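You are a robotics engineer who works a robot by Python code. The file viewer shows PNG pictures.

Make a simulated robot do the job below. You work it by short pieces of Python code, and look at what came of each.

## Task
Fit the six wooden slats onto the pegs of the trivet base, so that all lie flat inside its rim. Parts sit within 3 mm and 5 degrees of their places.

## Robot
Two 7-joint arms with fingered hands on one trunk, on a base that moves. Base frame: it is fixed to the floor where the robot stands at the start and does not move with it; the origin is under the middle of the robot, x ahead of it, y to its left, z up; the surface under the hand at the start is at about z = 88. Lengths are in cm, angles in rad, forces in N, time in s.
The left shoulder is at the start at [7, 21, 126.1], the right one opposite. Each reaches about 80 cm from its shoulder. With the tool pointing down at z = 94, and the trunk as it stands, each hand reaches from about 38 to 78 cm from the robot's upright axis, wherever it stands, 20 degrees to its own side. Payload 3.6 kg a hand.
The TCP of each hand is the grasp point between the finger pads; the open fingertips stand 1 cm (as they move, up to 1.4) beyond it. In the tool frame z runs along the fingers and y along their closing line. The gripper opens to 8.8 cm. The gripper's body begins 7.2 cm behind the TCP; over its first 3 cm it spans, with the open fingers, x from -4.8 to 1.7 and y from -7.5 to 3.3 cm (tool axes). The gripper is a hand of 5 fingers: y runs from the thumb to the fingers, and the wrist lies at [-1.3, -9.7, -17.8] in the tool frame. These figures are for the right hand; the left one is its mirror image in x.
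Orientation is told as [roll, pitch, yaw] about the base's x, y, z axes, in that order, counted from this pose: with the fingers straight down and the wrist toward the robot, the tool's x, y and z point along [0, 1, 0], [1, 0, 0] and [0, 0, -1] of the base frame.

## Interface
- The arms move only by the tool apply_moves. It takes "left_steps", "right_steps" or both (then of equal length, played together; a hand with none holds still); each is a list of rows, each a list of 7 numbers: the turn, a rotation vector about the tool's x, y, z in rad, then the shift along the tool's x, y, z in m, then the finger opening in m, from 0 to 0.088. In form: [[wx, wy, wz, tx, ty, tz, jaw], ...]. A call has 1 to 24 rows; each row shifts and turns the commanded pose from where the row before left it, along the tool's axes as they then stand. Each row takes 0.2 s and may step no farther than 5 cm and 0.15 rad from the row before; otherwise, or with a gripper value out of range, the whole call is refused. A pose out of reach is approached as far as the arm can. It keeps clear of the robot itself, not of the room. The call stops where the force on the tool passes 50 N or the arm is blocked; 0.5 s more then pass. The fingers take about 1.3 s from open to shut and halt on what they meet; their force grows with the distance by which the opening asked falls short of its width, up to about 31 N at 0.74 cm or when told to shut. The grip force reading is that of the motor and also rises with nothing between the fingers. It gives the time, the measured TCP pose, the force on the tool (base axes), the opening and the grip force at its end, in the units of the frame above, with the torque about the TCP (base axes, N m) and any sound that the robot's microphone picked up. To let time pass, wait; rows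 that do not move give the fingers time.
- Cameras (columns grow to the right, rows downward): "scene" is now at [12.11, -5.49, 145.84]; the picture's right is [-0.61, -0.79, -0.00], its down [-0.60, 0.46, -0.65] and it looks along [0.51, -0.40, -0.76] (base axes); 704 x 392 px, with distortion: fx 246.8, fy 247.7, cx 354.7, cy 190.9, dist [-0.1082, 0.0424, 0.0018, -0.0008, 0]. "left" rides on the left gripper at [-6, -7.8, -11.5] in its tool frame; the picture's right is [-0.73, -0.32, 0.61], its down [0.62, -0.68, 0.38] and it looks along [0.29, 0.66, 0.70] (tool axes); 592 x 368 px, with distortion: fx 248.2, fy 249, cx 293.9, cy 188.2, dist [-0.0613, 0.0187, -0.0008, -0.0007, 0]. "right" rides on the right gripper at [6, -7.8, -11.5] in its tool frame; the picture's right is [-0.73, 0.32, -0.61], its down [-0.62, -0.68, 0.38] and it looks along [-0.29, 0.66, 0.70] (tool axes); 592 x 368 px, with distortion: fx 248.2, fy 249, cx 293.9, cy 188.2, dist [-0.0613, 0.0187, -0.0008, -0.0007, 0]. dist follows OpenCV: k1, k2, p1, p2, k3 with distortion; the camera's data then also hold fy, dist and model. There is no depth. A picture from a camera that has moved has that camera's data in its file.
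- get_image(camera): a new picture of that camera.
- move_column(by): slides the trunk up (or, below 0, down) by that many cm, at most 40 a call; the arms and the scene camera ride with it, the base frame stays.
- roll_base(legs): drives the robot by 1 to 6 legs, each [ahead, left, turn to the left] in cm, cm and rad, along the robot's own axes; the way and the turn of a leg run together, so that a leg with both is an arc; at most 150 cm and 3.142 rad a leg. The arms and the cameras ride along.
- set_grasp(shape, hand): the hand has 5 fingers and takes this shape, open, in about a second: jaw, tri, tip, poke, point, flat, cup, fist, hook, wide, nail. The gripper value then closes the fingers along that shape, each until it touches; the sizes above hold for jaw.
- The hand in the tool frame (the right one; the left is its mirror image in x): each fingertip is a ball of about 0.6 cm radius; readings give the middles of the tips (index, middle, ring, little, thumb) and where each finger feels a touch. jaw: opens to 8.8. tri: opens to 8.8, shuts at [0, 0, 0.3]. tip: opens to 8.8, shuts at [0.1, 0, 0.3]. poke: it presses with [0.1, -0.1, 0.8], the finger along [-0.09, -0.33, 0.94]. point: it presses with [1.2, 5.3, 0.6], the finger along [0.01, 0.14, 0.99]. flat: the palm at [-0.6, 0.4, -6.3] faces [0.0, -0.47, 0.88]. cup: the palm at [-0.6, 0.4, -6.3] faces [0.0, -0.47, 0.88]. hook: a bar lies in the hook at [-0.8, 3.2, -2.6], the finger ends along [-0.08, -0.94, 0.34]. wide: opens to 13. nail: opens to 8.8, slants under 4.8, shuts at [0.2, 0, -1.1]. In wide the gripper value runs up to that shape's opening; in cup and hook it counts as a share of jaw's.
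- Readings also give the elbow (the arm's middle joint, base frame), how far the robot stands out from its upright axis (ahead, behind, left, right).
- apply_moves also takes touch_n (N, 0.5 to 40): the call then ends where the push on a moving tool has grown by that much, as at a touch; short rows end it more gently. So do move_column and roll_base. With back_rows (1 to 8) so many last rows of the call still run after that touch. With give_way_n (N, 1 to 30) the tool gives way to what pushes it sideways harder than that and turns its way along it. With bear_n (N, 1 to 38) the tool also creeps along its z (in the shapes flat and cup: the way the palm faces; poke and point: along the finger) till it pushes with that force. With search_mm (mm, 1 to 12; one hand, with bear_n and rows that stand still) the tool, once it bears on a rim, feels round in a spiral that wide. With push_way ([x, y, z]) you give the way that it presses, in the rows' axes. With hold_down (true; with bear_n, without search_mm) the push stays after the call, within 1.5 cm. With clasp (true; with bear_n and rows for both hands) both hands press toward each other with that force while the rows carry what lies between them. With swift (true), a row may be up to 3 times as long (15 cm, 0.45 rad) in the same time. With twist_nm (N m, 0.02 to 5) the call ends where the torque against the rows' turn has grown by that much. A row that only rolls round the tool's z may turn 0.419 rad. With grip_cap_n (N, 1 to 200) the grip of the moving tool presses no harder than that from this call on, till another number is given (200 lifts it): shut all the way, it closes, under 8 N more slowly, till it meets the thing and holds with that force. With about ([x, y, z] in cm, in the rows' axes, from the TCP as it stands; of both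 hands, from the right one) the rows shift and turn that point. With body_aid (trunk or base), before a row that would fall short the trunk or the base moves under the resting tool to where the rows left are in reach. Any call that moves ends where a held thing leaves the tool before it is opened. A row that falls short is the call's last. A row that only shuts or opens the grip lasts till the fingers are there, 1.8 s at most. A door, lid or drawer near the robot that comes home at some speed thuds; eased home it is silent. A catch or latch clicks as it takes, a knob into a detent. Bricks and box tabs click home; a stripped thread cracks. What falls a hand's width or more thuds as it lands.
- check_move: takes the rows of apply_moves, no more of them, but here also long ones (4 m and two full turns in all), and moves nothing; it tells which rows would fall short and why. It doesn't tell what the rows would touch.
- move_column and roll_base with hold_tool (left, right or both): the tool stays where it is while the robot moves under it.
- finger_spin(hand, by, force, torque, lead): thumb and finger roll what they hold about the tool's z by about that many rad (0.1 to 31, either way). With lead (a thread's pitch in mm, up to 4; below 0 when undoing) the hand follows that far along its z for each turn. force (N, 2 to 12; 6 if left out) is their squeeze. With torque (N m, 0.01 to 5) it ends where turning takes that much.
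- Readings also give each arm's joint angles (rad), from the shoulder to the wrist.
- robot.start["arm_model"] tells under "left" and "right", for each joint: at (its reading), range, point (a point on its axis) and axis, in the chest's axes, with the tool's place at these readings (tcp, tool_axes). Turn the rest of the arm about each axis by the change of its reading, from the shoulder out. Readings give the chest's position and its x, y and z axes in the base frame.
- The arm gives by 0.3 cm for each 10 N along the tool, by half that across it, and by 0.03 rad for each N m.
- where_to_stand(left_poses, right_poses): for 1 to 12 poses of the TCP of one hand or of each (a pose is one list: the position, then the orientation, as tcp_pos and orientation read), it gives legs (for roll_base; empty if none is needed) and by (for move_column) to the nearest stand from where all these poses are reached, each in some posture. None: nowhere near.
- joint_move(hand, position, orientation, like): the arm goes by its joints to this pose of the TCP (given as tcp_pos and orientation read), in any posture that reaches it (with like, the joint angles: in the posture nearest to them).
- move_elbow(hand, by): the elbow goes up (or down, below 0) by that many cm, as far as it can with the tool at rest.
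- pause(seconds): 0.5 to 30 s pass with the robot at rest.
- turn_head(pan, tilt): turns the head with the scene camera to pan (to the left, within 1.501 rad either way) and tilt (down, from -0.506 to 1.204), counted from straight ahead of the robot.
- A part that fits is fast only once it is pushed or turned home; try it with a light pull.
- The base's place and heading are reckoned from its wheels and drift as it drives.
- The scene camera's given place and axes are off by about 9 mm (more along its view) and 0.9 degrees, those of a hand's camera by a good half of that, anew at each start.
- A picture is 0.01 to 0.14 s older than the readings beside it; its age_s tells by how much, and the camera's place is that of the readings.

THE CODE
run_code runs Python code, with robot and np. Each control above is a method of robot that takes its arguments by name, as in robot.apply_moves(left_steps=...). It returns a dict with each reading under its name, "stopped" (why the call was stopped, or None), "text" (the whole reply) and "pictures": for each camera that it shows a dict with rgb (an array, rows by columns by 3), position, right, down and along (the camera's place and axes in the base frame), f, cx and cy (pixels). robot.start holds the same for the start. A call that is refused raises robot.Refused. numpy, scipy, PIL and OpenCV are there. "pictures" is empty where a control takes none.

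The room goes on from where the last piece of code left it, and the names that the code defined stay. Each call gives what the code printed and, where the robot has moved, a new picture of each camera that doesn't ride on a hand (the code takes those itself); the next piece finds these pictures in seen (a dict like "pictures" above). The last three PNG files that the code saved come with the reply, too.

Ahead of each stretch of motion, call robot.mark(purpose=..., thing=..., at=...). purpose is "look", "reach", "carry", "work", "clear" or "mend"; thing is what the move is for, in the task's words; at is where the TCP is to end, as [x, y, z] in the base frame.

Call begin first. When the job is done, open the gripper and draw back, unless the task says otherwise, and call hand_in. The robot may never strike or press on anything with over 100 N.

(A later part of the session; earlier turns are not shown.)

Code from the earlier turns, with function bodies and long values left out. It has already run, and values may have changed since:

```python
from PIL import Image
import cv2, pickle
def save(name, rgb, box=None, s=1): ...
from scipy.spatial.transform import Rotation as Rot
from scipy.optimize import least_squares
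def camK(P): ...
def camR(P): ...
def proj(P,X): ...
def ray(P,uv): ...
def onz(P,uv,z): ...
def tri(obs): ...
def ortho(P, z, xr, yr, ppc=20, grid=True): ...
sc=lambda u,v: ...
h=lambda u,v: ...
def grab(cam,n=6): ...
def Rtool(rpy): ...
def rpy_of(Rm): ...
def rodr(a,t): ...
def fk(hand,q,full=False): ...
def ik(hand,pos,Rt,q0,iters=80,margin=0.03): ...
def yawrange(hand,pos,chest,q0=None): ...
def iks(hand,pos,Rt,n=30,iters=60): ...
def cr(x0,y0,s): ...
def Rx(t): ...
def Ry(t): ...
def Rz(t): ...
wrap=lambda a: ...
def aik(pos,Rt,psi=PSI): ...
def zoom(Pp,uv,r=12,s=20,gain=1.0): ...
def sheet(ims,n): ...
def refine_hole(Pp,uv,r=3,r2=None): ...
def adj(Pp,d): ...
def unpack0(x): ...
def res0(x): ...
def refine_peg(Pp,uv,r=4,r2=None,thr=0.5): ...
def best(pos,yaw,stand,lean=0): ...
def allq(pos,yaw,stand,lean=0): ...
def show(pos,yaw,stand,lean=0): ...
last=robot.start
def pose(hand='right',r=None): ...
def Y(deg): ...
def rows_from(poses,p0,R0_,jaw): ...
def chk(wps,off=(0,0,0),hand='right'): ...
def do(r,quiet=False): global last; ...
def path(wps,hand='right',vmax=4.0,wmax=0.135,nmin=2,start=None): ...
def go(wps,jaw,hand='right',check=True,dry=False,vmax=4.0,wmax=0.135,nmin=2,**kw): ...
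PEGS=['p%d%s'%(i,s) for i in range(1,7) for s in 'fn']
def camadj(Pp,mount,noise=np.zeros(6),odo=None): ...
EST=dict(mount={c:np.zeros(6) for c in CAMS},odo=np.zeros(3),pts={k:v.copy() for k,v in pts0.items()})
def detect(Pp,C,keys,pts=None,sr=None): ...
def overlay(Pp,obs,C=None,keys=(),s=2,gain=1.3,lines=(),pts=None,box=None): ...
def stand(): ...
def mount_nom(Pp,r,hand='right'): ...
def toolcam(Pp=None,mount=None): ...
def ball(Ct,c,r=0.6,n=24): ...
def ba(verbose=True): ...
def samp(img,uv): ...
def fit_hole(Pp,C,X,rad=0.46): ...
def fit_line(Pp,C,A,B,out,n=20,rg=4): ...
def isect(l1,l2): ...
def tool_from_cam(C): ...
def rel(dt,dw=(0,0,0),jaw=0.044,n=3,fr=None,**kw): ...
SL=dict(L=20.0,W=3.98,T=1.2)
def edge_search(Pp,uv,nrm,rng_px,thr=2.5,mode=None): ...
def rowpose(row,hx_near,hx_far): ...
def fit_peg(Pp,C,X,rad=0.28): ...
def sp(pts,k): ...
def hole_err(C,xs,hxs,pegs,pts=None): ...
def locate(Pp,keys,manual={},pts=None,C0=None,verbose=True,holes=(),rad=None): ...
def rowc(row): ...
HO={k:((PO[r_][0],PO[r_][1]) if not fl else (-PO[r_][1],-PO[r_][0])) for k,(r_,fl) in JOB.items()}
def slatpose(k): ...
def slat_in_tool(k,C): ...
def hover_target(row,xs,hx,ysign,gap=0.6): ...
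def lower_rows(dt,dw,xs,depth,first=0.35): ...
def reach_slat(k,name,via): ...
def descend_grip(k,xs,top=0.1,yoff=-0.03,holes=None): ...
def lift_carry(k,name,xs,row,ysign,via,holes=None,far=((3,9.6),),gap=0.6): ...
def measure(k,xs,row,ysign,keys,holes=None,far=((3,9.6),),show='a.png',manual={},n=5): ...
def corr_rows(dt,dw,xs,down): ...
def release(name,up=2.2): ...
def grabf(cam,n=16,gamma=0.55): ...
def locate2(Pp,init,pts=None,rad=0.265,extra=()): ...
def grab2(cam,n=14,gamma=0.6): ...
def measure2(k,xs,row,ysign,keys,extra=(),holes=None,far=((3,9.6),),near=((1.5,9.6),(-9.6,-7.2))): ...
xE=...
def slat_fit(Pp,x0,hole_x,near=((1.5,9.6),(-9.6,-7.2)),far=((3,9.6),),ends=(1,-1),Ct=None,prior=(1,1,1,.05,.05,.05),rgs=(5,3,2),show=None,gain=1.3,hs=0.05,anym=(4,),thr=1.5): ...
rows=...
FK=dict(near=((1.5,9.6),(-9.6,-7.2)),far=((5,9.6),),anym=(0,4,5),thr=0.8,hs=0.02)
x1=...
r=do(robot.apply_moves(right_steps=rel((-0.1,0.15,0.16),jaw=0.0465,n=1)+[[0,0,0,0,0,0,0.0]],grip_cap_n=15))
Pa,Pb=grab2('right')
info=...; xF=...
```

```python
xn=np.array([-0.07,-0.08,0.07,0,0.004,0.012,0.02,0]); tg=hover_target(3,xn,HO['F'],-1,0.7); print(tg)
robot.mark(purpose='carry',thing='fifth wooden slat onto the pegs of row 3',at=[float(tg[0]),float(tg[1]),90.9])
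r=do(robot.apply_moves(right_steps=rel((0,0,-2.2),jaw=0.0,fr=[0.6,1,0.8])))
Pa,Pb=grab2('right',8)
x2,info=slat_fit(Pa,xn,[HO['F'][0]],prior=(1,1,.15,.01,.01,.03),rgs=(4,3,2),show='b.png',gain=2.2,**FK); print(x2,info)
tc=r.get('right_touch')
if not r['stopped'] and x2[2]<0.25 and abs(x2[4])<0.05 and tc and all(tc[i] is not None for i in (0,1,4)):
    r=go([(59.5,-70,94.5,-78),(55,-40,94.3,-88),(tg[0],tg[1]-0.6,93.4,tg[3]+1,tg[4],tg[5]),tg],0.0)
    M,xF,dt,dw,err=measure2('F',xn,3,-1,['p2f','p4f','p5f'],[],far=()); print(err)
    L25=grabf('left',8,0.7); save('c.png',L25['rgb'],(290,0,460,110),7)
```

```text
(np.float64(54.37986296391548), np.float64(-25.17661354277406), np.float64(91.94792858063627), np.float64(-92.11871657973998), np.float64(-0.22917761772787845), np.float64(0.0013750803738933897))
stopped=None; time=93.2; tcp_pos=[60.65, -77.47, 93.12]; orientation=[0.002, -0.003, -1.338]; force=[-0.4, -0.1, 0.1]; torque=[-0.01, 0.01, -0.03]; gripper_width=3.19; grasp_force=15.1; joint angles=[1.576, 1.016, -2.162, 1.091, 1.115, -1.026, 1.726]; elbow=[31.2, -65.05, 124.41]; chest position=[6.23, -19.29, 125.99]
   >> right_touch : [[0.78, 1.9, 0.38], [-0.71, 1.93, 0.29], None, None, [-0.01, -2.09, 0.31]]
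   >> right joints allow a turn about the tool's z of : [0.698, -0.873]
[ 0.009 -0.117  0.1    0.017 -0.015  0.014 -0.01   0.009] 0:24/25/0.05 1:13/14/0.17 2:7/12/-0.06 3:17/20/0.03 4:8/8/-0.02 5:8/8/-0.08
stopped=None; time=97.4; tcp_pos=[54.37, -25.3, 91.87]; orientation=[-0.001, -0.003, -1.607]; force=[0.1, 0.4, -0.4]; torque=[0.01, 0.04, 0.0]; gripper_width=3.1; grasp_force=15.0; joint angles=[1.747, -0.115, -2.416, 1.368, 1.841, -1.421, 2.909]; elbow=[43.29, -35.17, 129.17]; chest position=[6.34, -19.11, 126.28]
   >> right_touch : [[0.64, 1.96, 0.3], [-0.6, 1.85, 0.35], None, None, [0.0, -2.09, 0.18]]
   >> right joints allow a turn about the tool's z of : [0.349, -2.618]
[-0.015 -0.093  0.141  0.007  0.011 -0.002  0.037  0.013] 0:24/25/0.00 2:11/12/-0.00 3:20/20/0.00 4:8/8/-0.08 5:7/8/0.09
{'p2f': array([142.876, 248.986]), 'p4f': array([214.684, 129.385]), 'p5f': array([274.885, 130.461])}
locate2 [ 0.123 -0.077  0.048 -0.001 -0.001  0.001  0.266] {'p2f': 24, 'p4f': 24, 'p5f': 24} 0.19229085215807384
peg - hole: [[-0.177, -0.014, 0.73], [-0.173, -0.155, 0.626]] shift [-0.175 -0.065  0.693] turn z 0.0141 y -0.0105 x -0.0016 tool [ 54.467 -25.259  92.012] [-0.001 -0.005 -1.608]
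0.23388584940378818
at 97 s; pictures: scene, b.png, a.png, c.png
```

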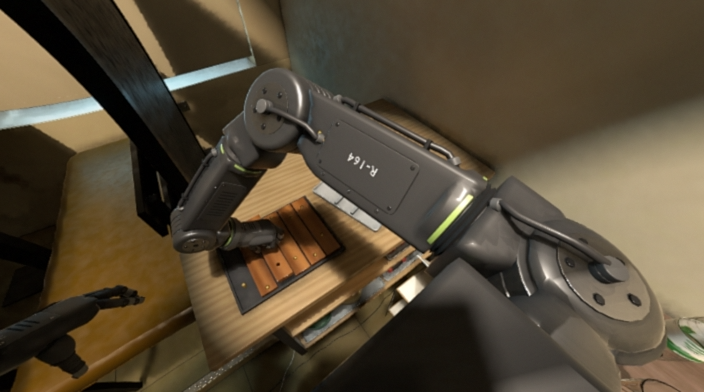

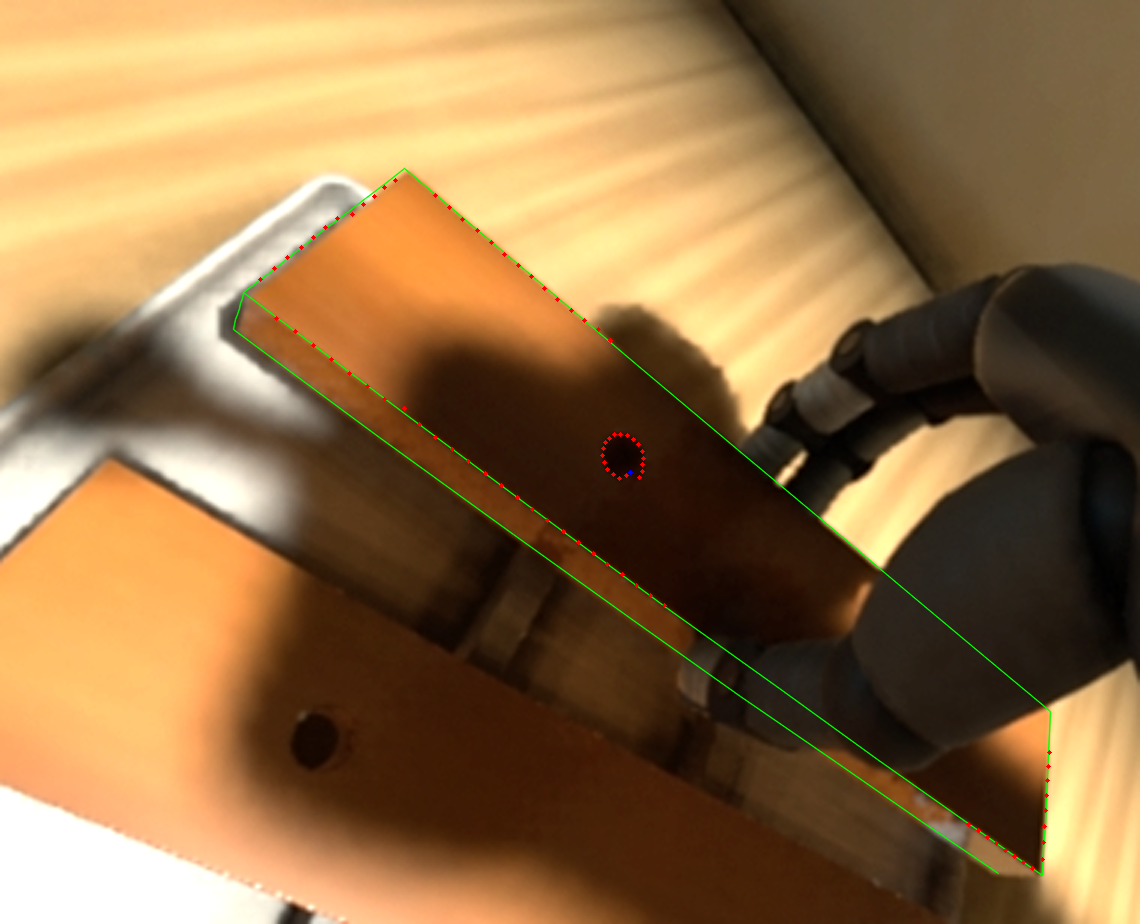

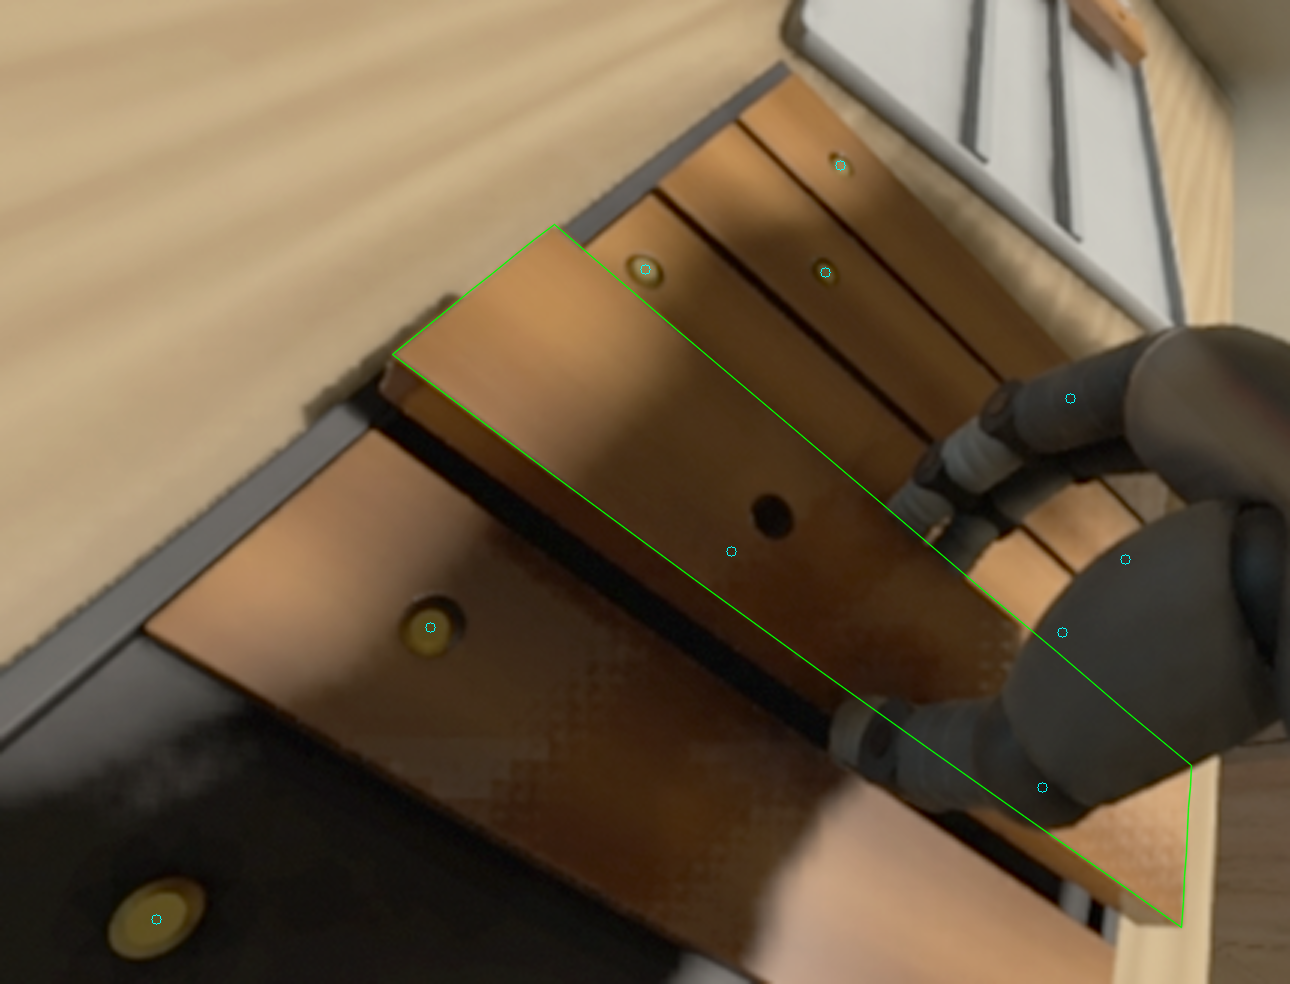

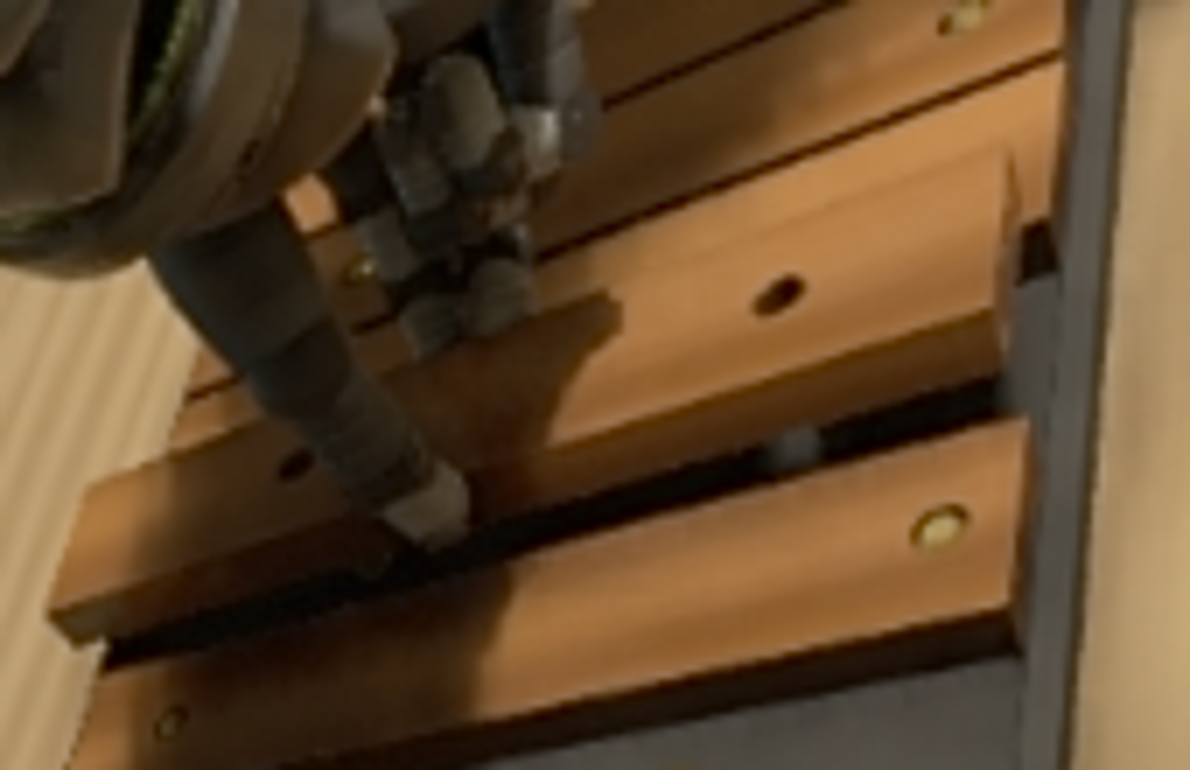

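```python
r=do(robot.apply_moves(right_steps=corr_rows(dt,dw,xF,dt[2]-0.3)))
M,xF,dt,dw,err=measure2('F',xF,3,-1,['p2f','p4f','p5f','p1f'],[],far=()); print(err)
if err<0.14:
    r=do(robot.apply_moves(right_steps=lower_rows(dt*0.8,dw*[0,0.5,0.6],xF,dt[2]+0.6,first=0.2),touch_n=3))
    M,xF,dt,dw,err=measure2('F',xF,3,-1,['p2f','p4f','p5f','p1f'],[],far=()); print(err)
L25=grabf('left',8,0.7); save('c.png',L25['rgb'],(290,0,460,110),7)
```

```text
stopped=None; time=98.3; tcp_pos=[54.17, -25.11, 91.62]; orientation=[-0.011, 0.002, -1.615]; force=[0.3, -0.1, -1.1]; torque=[0.02, 0.0, 0.03]; gripper_width=3.1; grasp_force=14.5; joint angles=[1.752, -0.127, -2.436, 1.363, 1.871, -1.4, 2.904]; elbow=[43.04, -34.65, 129.31]; chest position=[6.31, -19.06, 126.07]
   >> right_touch : [[0.69, 1.91, 0.32], [-0.61, 1.87, 0.4], None, None, [0.04, -2.1, 0.16]]
   >> right joints allow a turn about the tool's z of : [0.349, -2.618]
[-0.013 -0.086  0.157  0.008  0.011 -0.001  0.03   0.013] 0:25/25/-0.02 2:12/12/0.01 3:20/20/0.02 4:8/8/-0.02 5:7/8/0.04
{'p2f': array([141.069, 244.732]), 'p4f': array([214.456, 122.25 ]), 'p5f': array([275.938, 124.399]), 'p1f': array([ 50.054, 341.183])}
locate2 [ 0.119 -0.092 -0.019 -0.    -0.001  0.001  0.263] {'p2f': 24, 'p4f': 24, 'p5f': 24, 'p1f': 24} 0.15318091196614494
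peg - hole: [[0.055, -0.018, 0.221], [0.059, -0.071, 0.206]] shift [ 0.057 -0.037  0.216] turn z 0.0054 y -0.0015 x -0.0072 tool [ 54.253 -25.222  91.551] [-0.009 -0.001 -1.615]
0.09098595620297815
stopped=stopped in row 6 (right hand): the force on the tool changed by as much as was asked; the commanded pose now lies on the row's line, as far along as the tool got; time=100.3; tcp_pos=[54.26, -25.1, 90.97]; orientation=[-0.01, 0.001, -1.626]; force=[0.0, 0.3, -0.4]; torque=[0.0, 0.01, 0.01]; gripper_width=3.11; grasp_force=14.9; joint angles=[1.733, -0.131, -2.438, 1.344, 1.869, -1.403, 2.904]; elbow=[42.99, -34.48, 128.6]; chest position=[6.31, -19.05, 126.06]
   >> right_touch : [[0.88, 1.88, 0.37], [-0.74, 1.88, 0.44], None, None, [0.0, -2.13, 0.25]]
   >> right joints allow a turn about the tool's z of : [0.349, -2.618]
   >> stopped in row 6 (right hand) : the force on the tool changed by as much as was asked; the commanded pose now lies on the row's line, as far along as the tool got
[ 0.005 -0.095  0.145  0.01  -0.039  0.012  0.054  0.018] 0:25/25/-0.03 2:12/12/0.02 3:20/20/0.05 4:8/8/0.02 5:8/8/-0.03
{'p2f': array([144.331, 243.32 ]), 'p4f': array([217.78 , 118.025]), 'p5f': array([279.545, 120.601]), 'p1f': array([ 45.706, 350.447])}
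locate2 [ 0.139 -0.1   -0.014 -0.001 -0.001 -0.     0.262] {'p2f': 24, 'p4f': 24, 'p5f': 24, 'p1f': 24} 0.13230490888281873
peg - hole: [[0.02, -0.068, -0.52], [0.013, 0.078, -0.046]] shift [ 0.017 -0.015 -0.35 ] turn z -0.0147 y 0.0476 x -0.0086 tool [ 54.307 -25.214  90.974] [-0.009 -0.002 -1.623]
0.08002336153131244
at 100 s; pictures: scene, a.png, c.png
```

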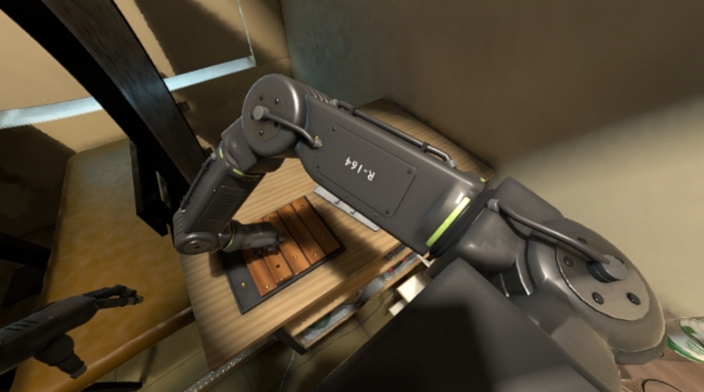

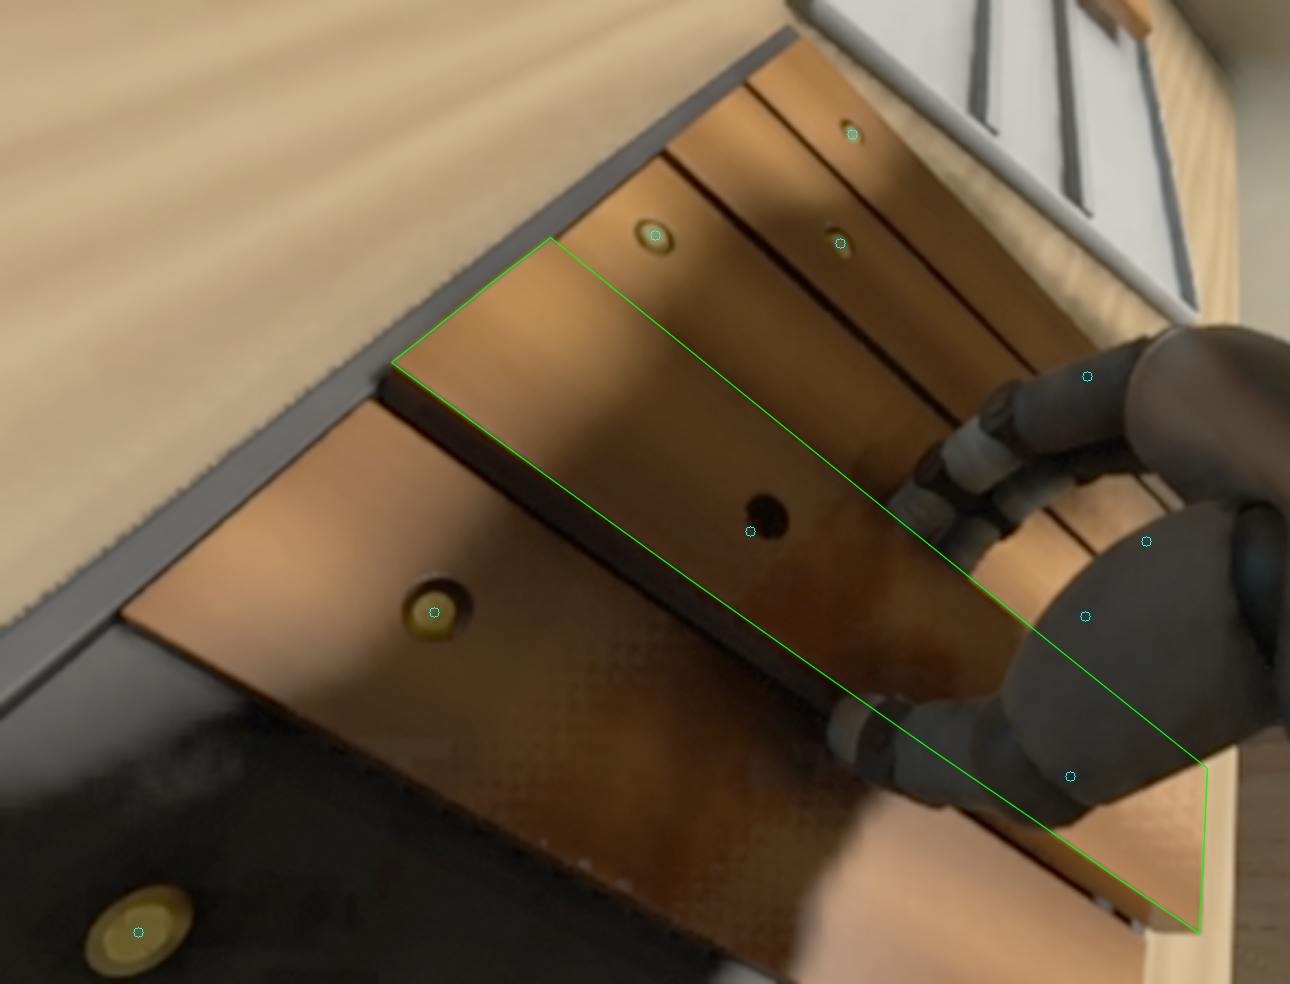

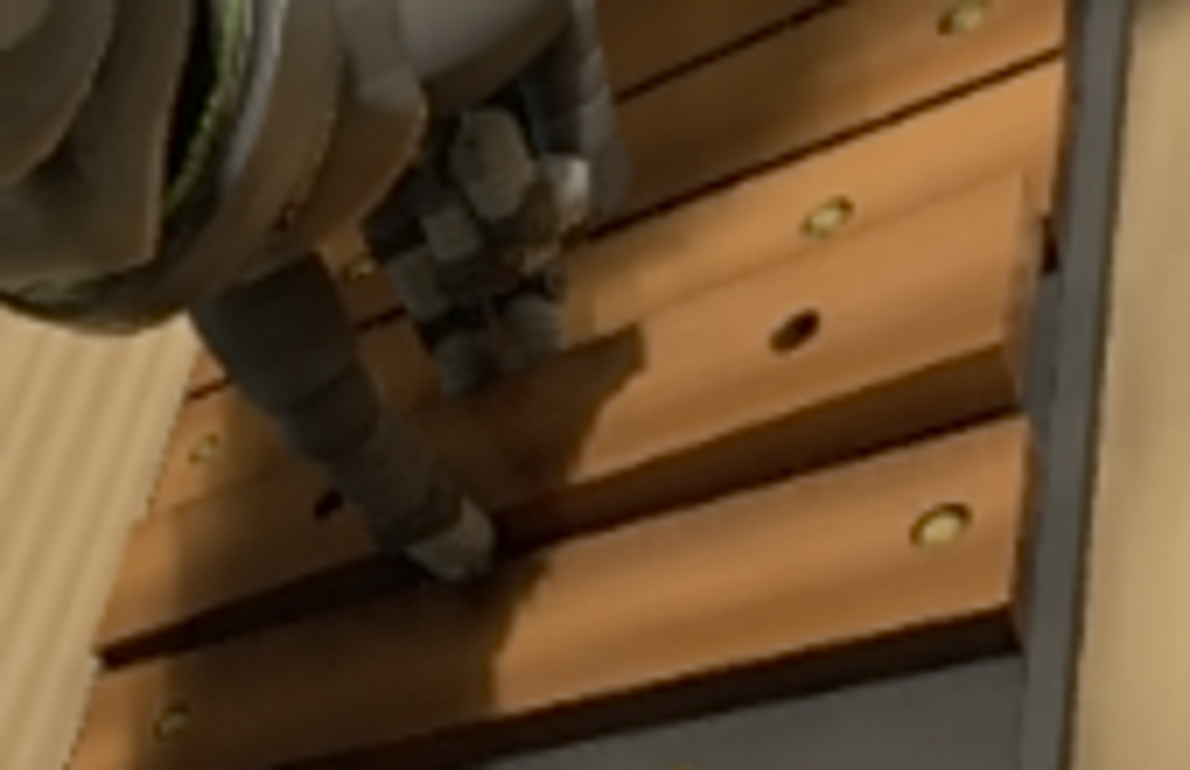

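```python
Sa,Sb=grab2('scene',30,0.8); La,Lb=grab2('left',20,0.7)
Cs=camadj(Sa,EST['mount']['scene']); Cl=camadj(La,EST['mount']['left'])
Image.fromarray(overlay(Sb,{},Cs,[k for k in PEGS if k[-1]=='n'],12,1.2,box=(230,225,340,310))).save('a.png')
Image.fromarray(overlay(Lb,{},Cl,PEGS,7,1.2,box=(290,0,460,140))).save('b.png')
Image.fromarray(overlay(M[1],{},M[2],PEGS,8,1.2,box=(300,250,430,368))).save('c.png')
```

```text
at 100 s; pictures: a.png, b.png, c.png
```

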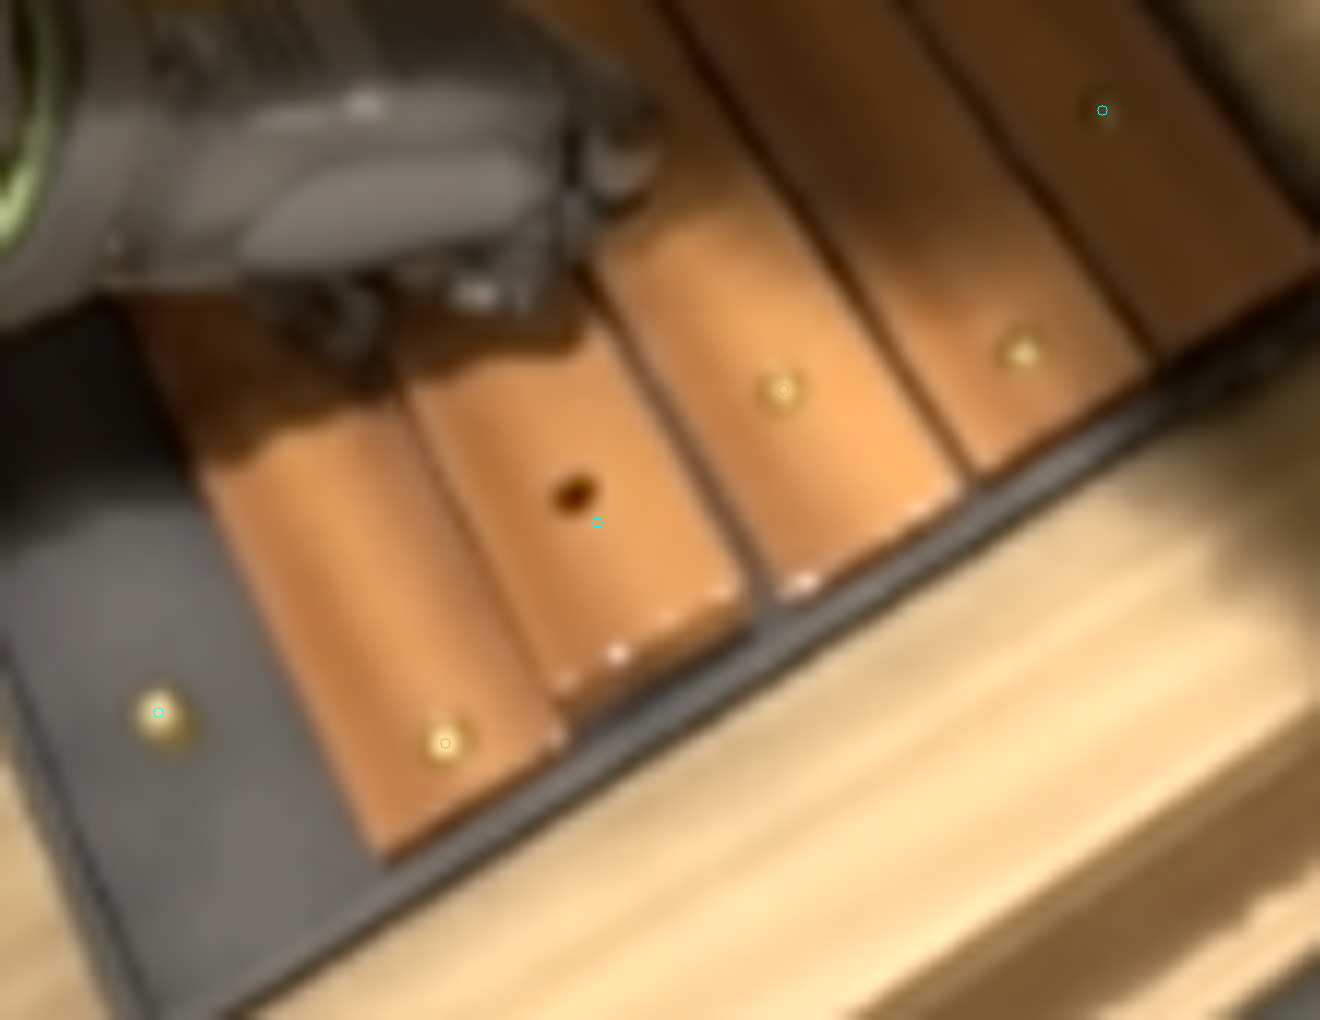

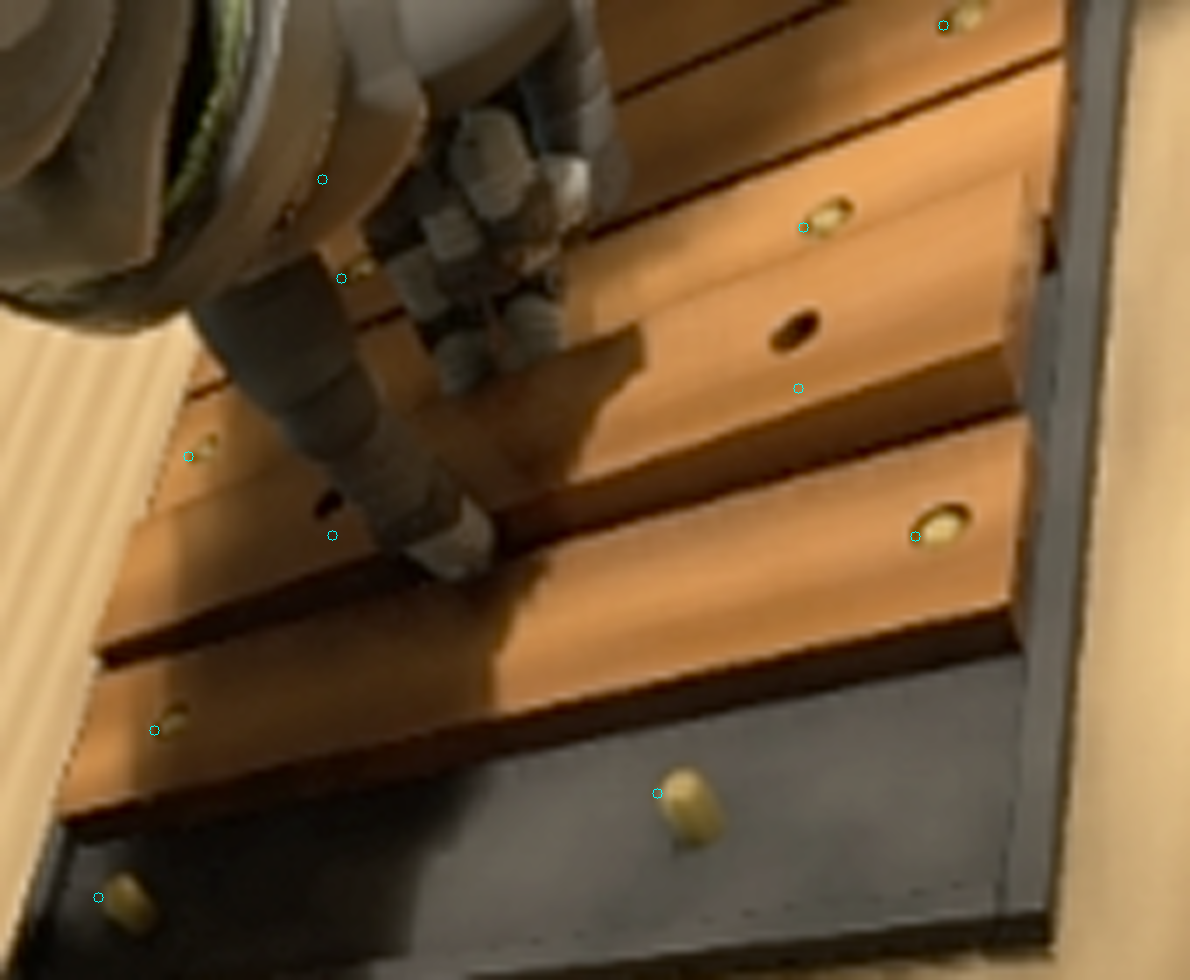

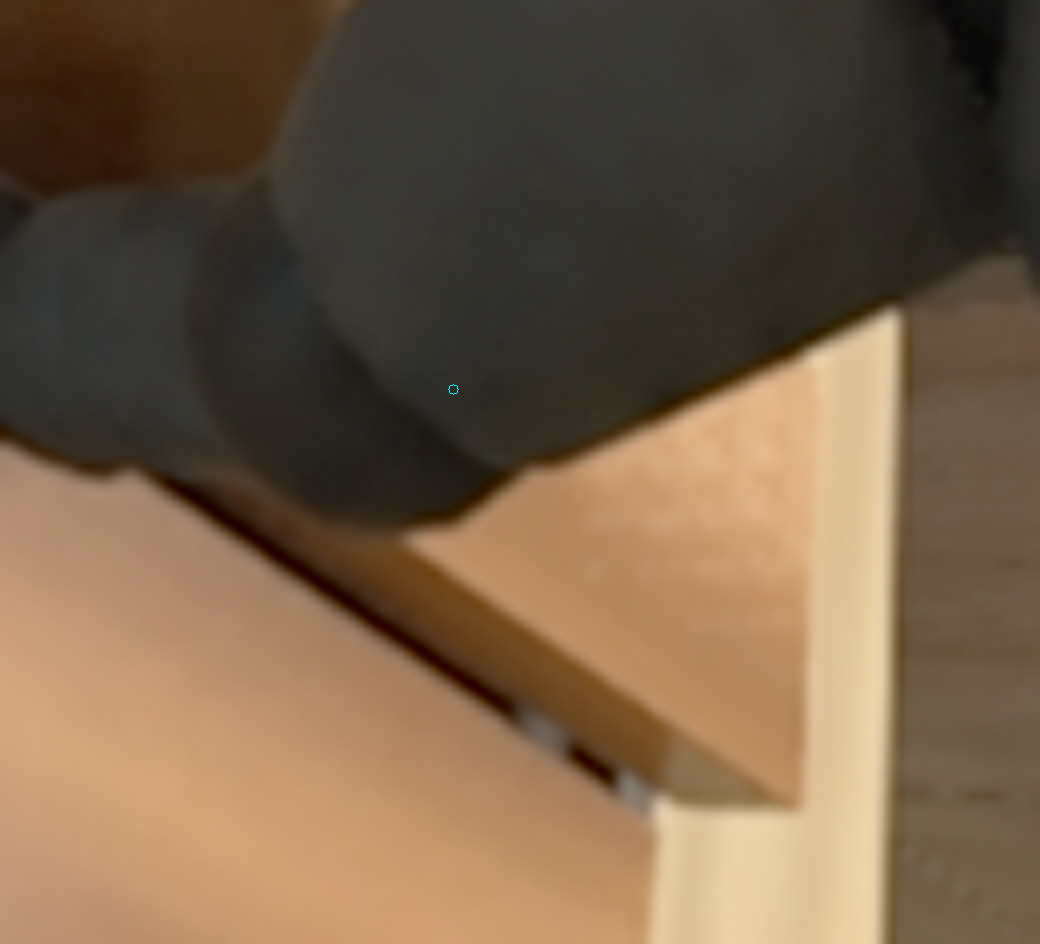

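```python
def pnp(Pp,cam,o,sp_=0.4,sr=0.01):
    ks=list(o)
    s=least_squares(lambda n:np.r_[((proj(camadj(Pp,EST['mount'][cam],n),[EST['pts'][k] for k in ks])-np.array([o[k] for k in ks]))/0.15).ravel(),n/np.r_[[sp_]*3,[sr]*3]],np.zeros(6))
    print(cam,s.x,np.round(s.fun[:-6]*.15,2)); return camadj(Pp,EST['mount'][cam],s.x)
a=cr(230,225,12); b=cr(290,0,7)
def cent(Pp,uv,ch,r=3,sign=1):
    g=sign*(Pp['rgb'].astype(float)@np.array(ch)); u,v=int(round(uv[0])),int(round(uv[1])); w=g[v-r:v+r+1,u-r:u+r+1]
    m=np.clip((w-np.median(w))/(w.max()-np.median(w))-0.3,0,1); yy,xx=np.mgrid[-r:r+1,-r:r+1]
    return np.array([u+(m*xx).sum()/m.sum(),v+(m*yy).sum()/m.sum()])
os_={k:cent(Sa,a(*v),[0,.5,.5],2) for k,v in {'p1n':(157,711),'p2n':(445,742),'p4n':(783,390),'p5n':(1023,352)}.items()}
Cs=pnp(Sa,'scene',os_,0.15,0.002)
ol={k:np.array(b(*v)) for k,v in {'p2n':(940,525),'p4n':(827,215),'p5n':(966,16),'p1n':(682,781),'p2f':(174,720),'p4f':(205,447),'p1f':(119,885),'p3n':(822,377)}.items()}
for k in ('p2n','p4n'): ol[k]=cent(La,ol[k],[0,.5,.5],3)
Cl=pnp(La,'left',ol)
hs=cent(Sa,a(574,495),[1,0,0],3,-1); hl=cent(La,b(795,331),[1,0,0],5,-1)
X,e=tri([(Cs,hs),(Cl,hl)]); print('hole top',X,e,'peg',EST['pts']['p3n'],'diff',X-EST['pts']['p3n'])
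for z in (1.0,1.1,1.2): print(z,onz(Cs,hs,EST['pts']['p3n'][2]+z)-EST['pts']['p3n'],onz(Cl,hl,EST['pts']['p3n'][2]+z)-EST['pts']['p3n'])
```

```text
scene [ 0.059  0.009 -0.105 -0.001  0.     0.001] [ 0.09  0.06  0.09 -0.   -0.12 -0.03 -0.08 -0.02]
left [ 0.256  0.186  0.288  0.004 -0.     0.003] [ 0.26 -0.39 -0.06  1.24 -0.06 -0.58 -0.13  0.05 -0.03 -0.06  0.14 -0.3  -0.04  0.13 -0.08 -0.09]
hole top [ 48.017 -24.627  91.22 ] [array([0., 0.]), array([-0., -0.])] peg [ 47.942 -24.782  89.978] diff [0.076 0.155 1.242]
1.0 [[0.213 0.152 1.   ]] [[ 0.162 -0.153  1.   ]]
1.1 [[0.158 0.153 1.1  ]] [[ 0.125 -0.025  1.1  ]]
1.2 [[0.102 0.154 1.2  ]] [[0.088 0.104 1.2  ]]
at 100 s; pictures: none, as the robot has not moved
```

```python
robot.mark(purpose='mend',thing='fifth wooden slat, near hole onto its peg',at=[54.3,-25.2,90.95])
rows=rel((0,0.015,0),(0,0,-0.021),jaw=0.0,n=2)+rel((-0.03,0,0.04),(0,0.042,0),jaw=0.0,n=3)
print(robot.check_move(right_steps=rows)['text'].split('\n')[0])
r=do(robot.apply_moves(right_steps=rows,touch_n=5))
M,xF,dt,dw,err=measure2('F',xF,3,-1,['p2f','p4f','p5f','p1f'],[],far=()); print(err)
def near_hole(key,Cs_hint,uvs,uvl):
    Sa,Sb=grab2('scene',20,0.8); La,Lb=grab2('left',12,0.7)
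    Cs_=camadj(Sa,EST['mount']['scene'])
    o={k:cent(Sa,proj(Cs_,EST['pts'][k])[0],[0,.5,.5],2) for k in Cs_hint}; Cs_=pnp(Sa,'scene',o,0.15,0.002)
    def dark(Pp,uv,r): 
        u,v=int(round(uv[0])),int(round(uv[1])); w=cv2.GaussianBlur(Pp['rgb'][...,0].astype(float),(0,0),1)[v-r:v+r+1,u-r:u+r+1]; j=np.unravel_index(w.argmin(),w.shape); return (u-r+j[1],v-r+j[0])
    hs=cent(Sa,dark(Sa,uvs,2),[1,0,0],3,-1); hl=cent(La,dark(La,uvl,4),[1,0,0],5,-1)
    X,e=tri([(Cs_,hs),(Cl,hl)]); print('hole top - peg',X-EST['pts'][key],e); save('c.png',Lb['rgb'],(290,0,460,140),7); return hs,hl
hs,hl=near_hole('p3n',['p1n','p2n','p4n','p5n'],hs,hl+[0.5,1])
```

```text
every row is in reach
stopped=stopped in row 5 (right hand): the force on the tool changed by as much as was asked; the commanded pose now lies on the row's line, as far along as the tool got; time=102.4; tcp_pos=[54.13, -25.2, 90.95]; orientation=[0.026, 0.001, -1.607]; force=[-0.6, 0.0, 1.0]; torque=[-0.03, -0.01, -0.03]; gripper_width=3.14; grasp_force=14.7; joint angles=[1.744, -0.113, -2.416, 1.395, 1.81, -1.405, 2.955]; elbow=[43.29, -35.11, 128.48]; chest position=[6.33, -19.12, 125.26]
   >> right_touch : [[0.72, 1.81, 0.42], [-0.69, 1.87, 0.45], None, None, [-0.01, -2.24, 0.22]]
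   >> right joints allow a turn about the tool's z of : [0.349, -2.618]
   >> stopped in row 5 (right hand) : the force on the tool changed by as much as was asked; the commanded pose now lies on the row's line, as far along as the tool got
[ 0.023 -0.121  0.155 -0.004 -0.009  0.016  0.011  0.017] 0:25/25/-0.01 2:12/12/-0.01 3:20/20/0.03 4:8/8/0.03 5:7/8/-0.04
{'p2f': array([142.666, 240.709]), 'p4f': array([217.802, 119.866]), 'p5f': array([280.168, 122.017]), 'p1f': array([ 42.454, 339.711])}
locate2 [ 0.149  0.034  0.035  0.    -0.001 -0.     0.263] {'p2f': 24, 'p4f': 24, 'p5f': 24, 'p1f': 24} 0.1614508360407708
peg - hole: [[0.042, -0.027, -0.329], [0.045, -0.032, -0.495]] shift [ 0.043 -0.029 -0.389] turn z 0.0005 y -0.0166 x 0.0040 tool [ 54.227 -25.236  90.944] [ 0.026 -0.    -1.604]
0.05389065896581629
scene [ 0.069  0.007 -0.126 -0.     0.     0.001] [ 0.06  0.03  0.09 -0.04 -0.05  0.07 -0.12 -0.04]
hole top - peg [0.02  0.081 0.856] [array([0.1, 0.3]), array([-0.6, -0.1])]
at 102 s; pictures: scene, a.png, c.png
```

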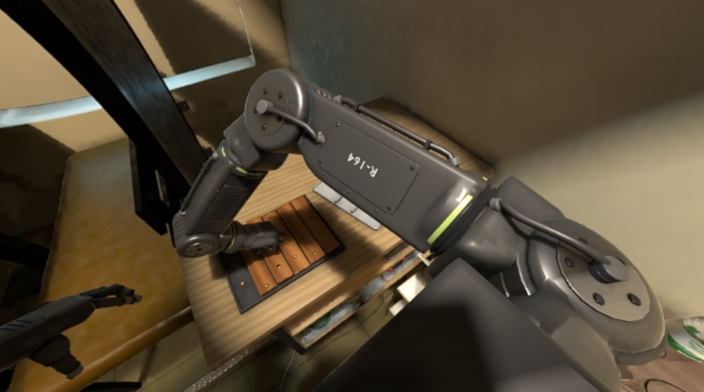

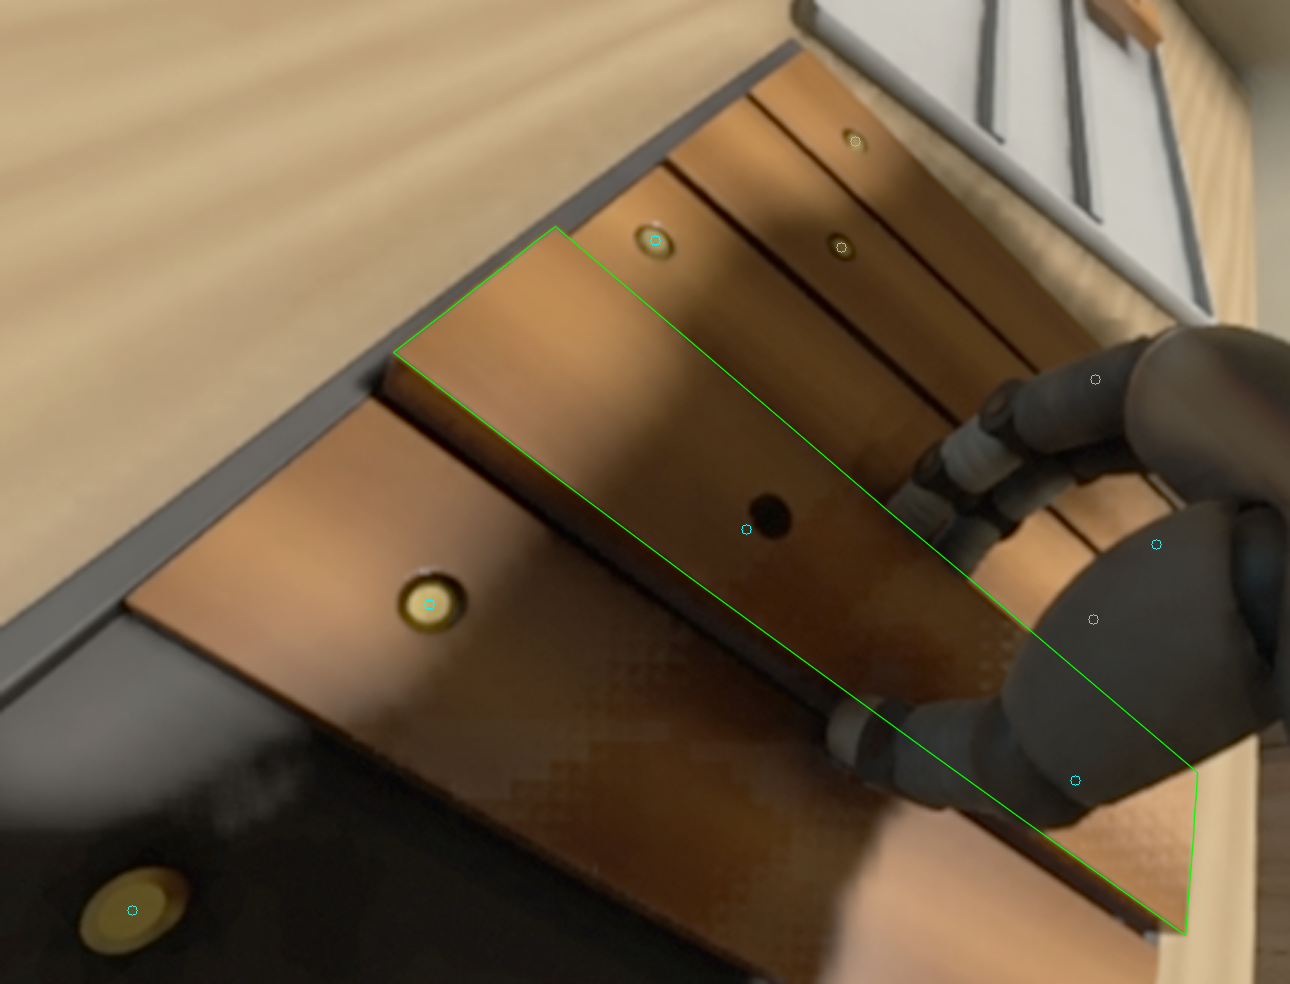

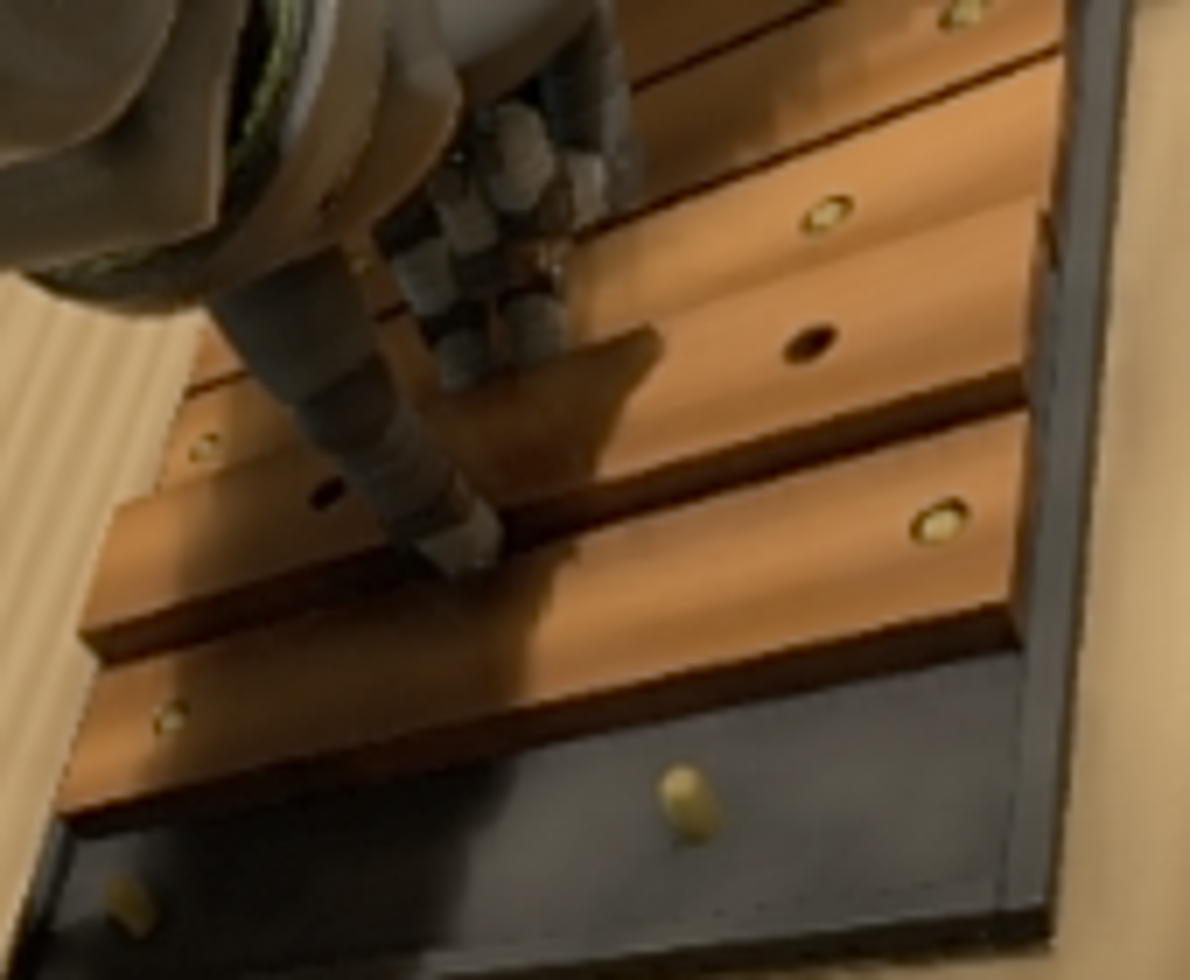

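```python
release('fifth wooden slat',2.2)
Pa,Pb=grab2('right')
Image.fromarray(overlay(Pb,{},camadj(Pb,EST['mount']['right']),PEGS,2,1.1)).save('a.png')
La,Lb=grab2('left',8,0.7); save('c.png',Lb['rgb'],(290,0,460,140),7)
```

```text
stopped=None; time=104.6; tcp_pos=[54.21, -25.08, 93.02]; orientation=[0.016, -0.001, -1.607]; force=[-0.1, -0.3, 0.4]; torque=[0.0, 0.01, 0.02]; gripper_width=4.38; grasp_force=0.0; joint angles=[1.794, -0.112, -2.409, 1.417, 1.852, -1.421, 2.93]; elbow=[43.04, -34.91, 130.27]; chest position=[6.36, -19.14, 125.57]
   >> right joints allow a turn about the tool's z of : [0.349, -2.618]
at 105 s; pictures: scene, a.png, c.png
```

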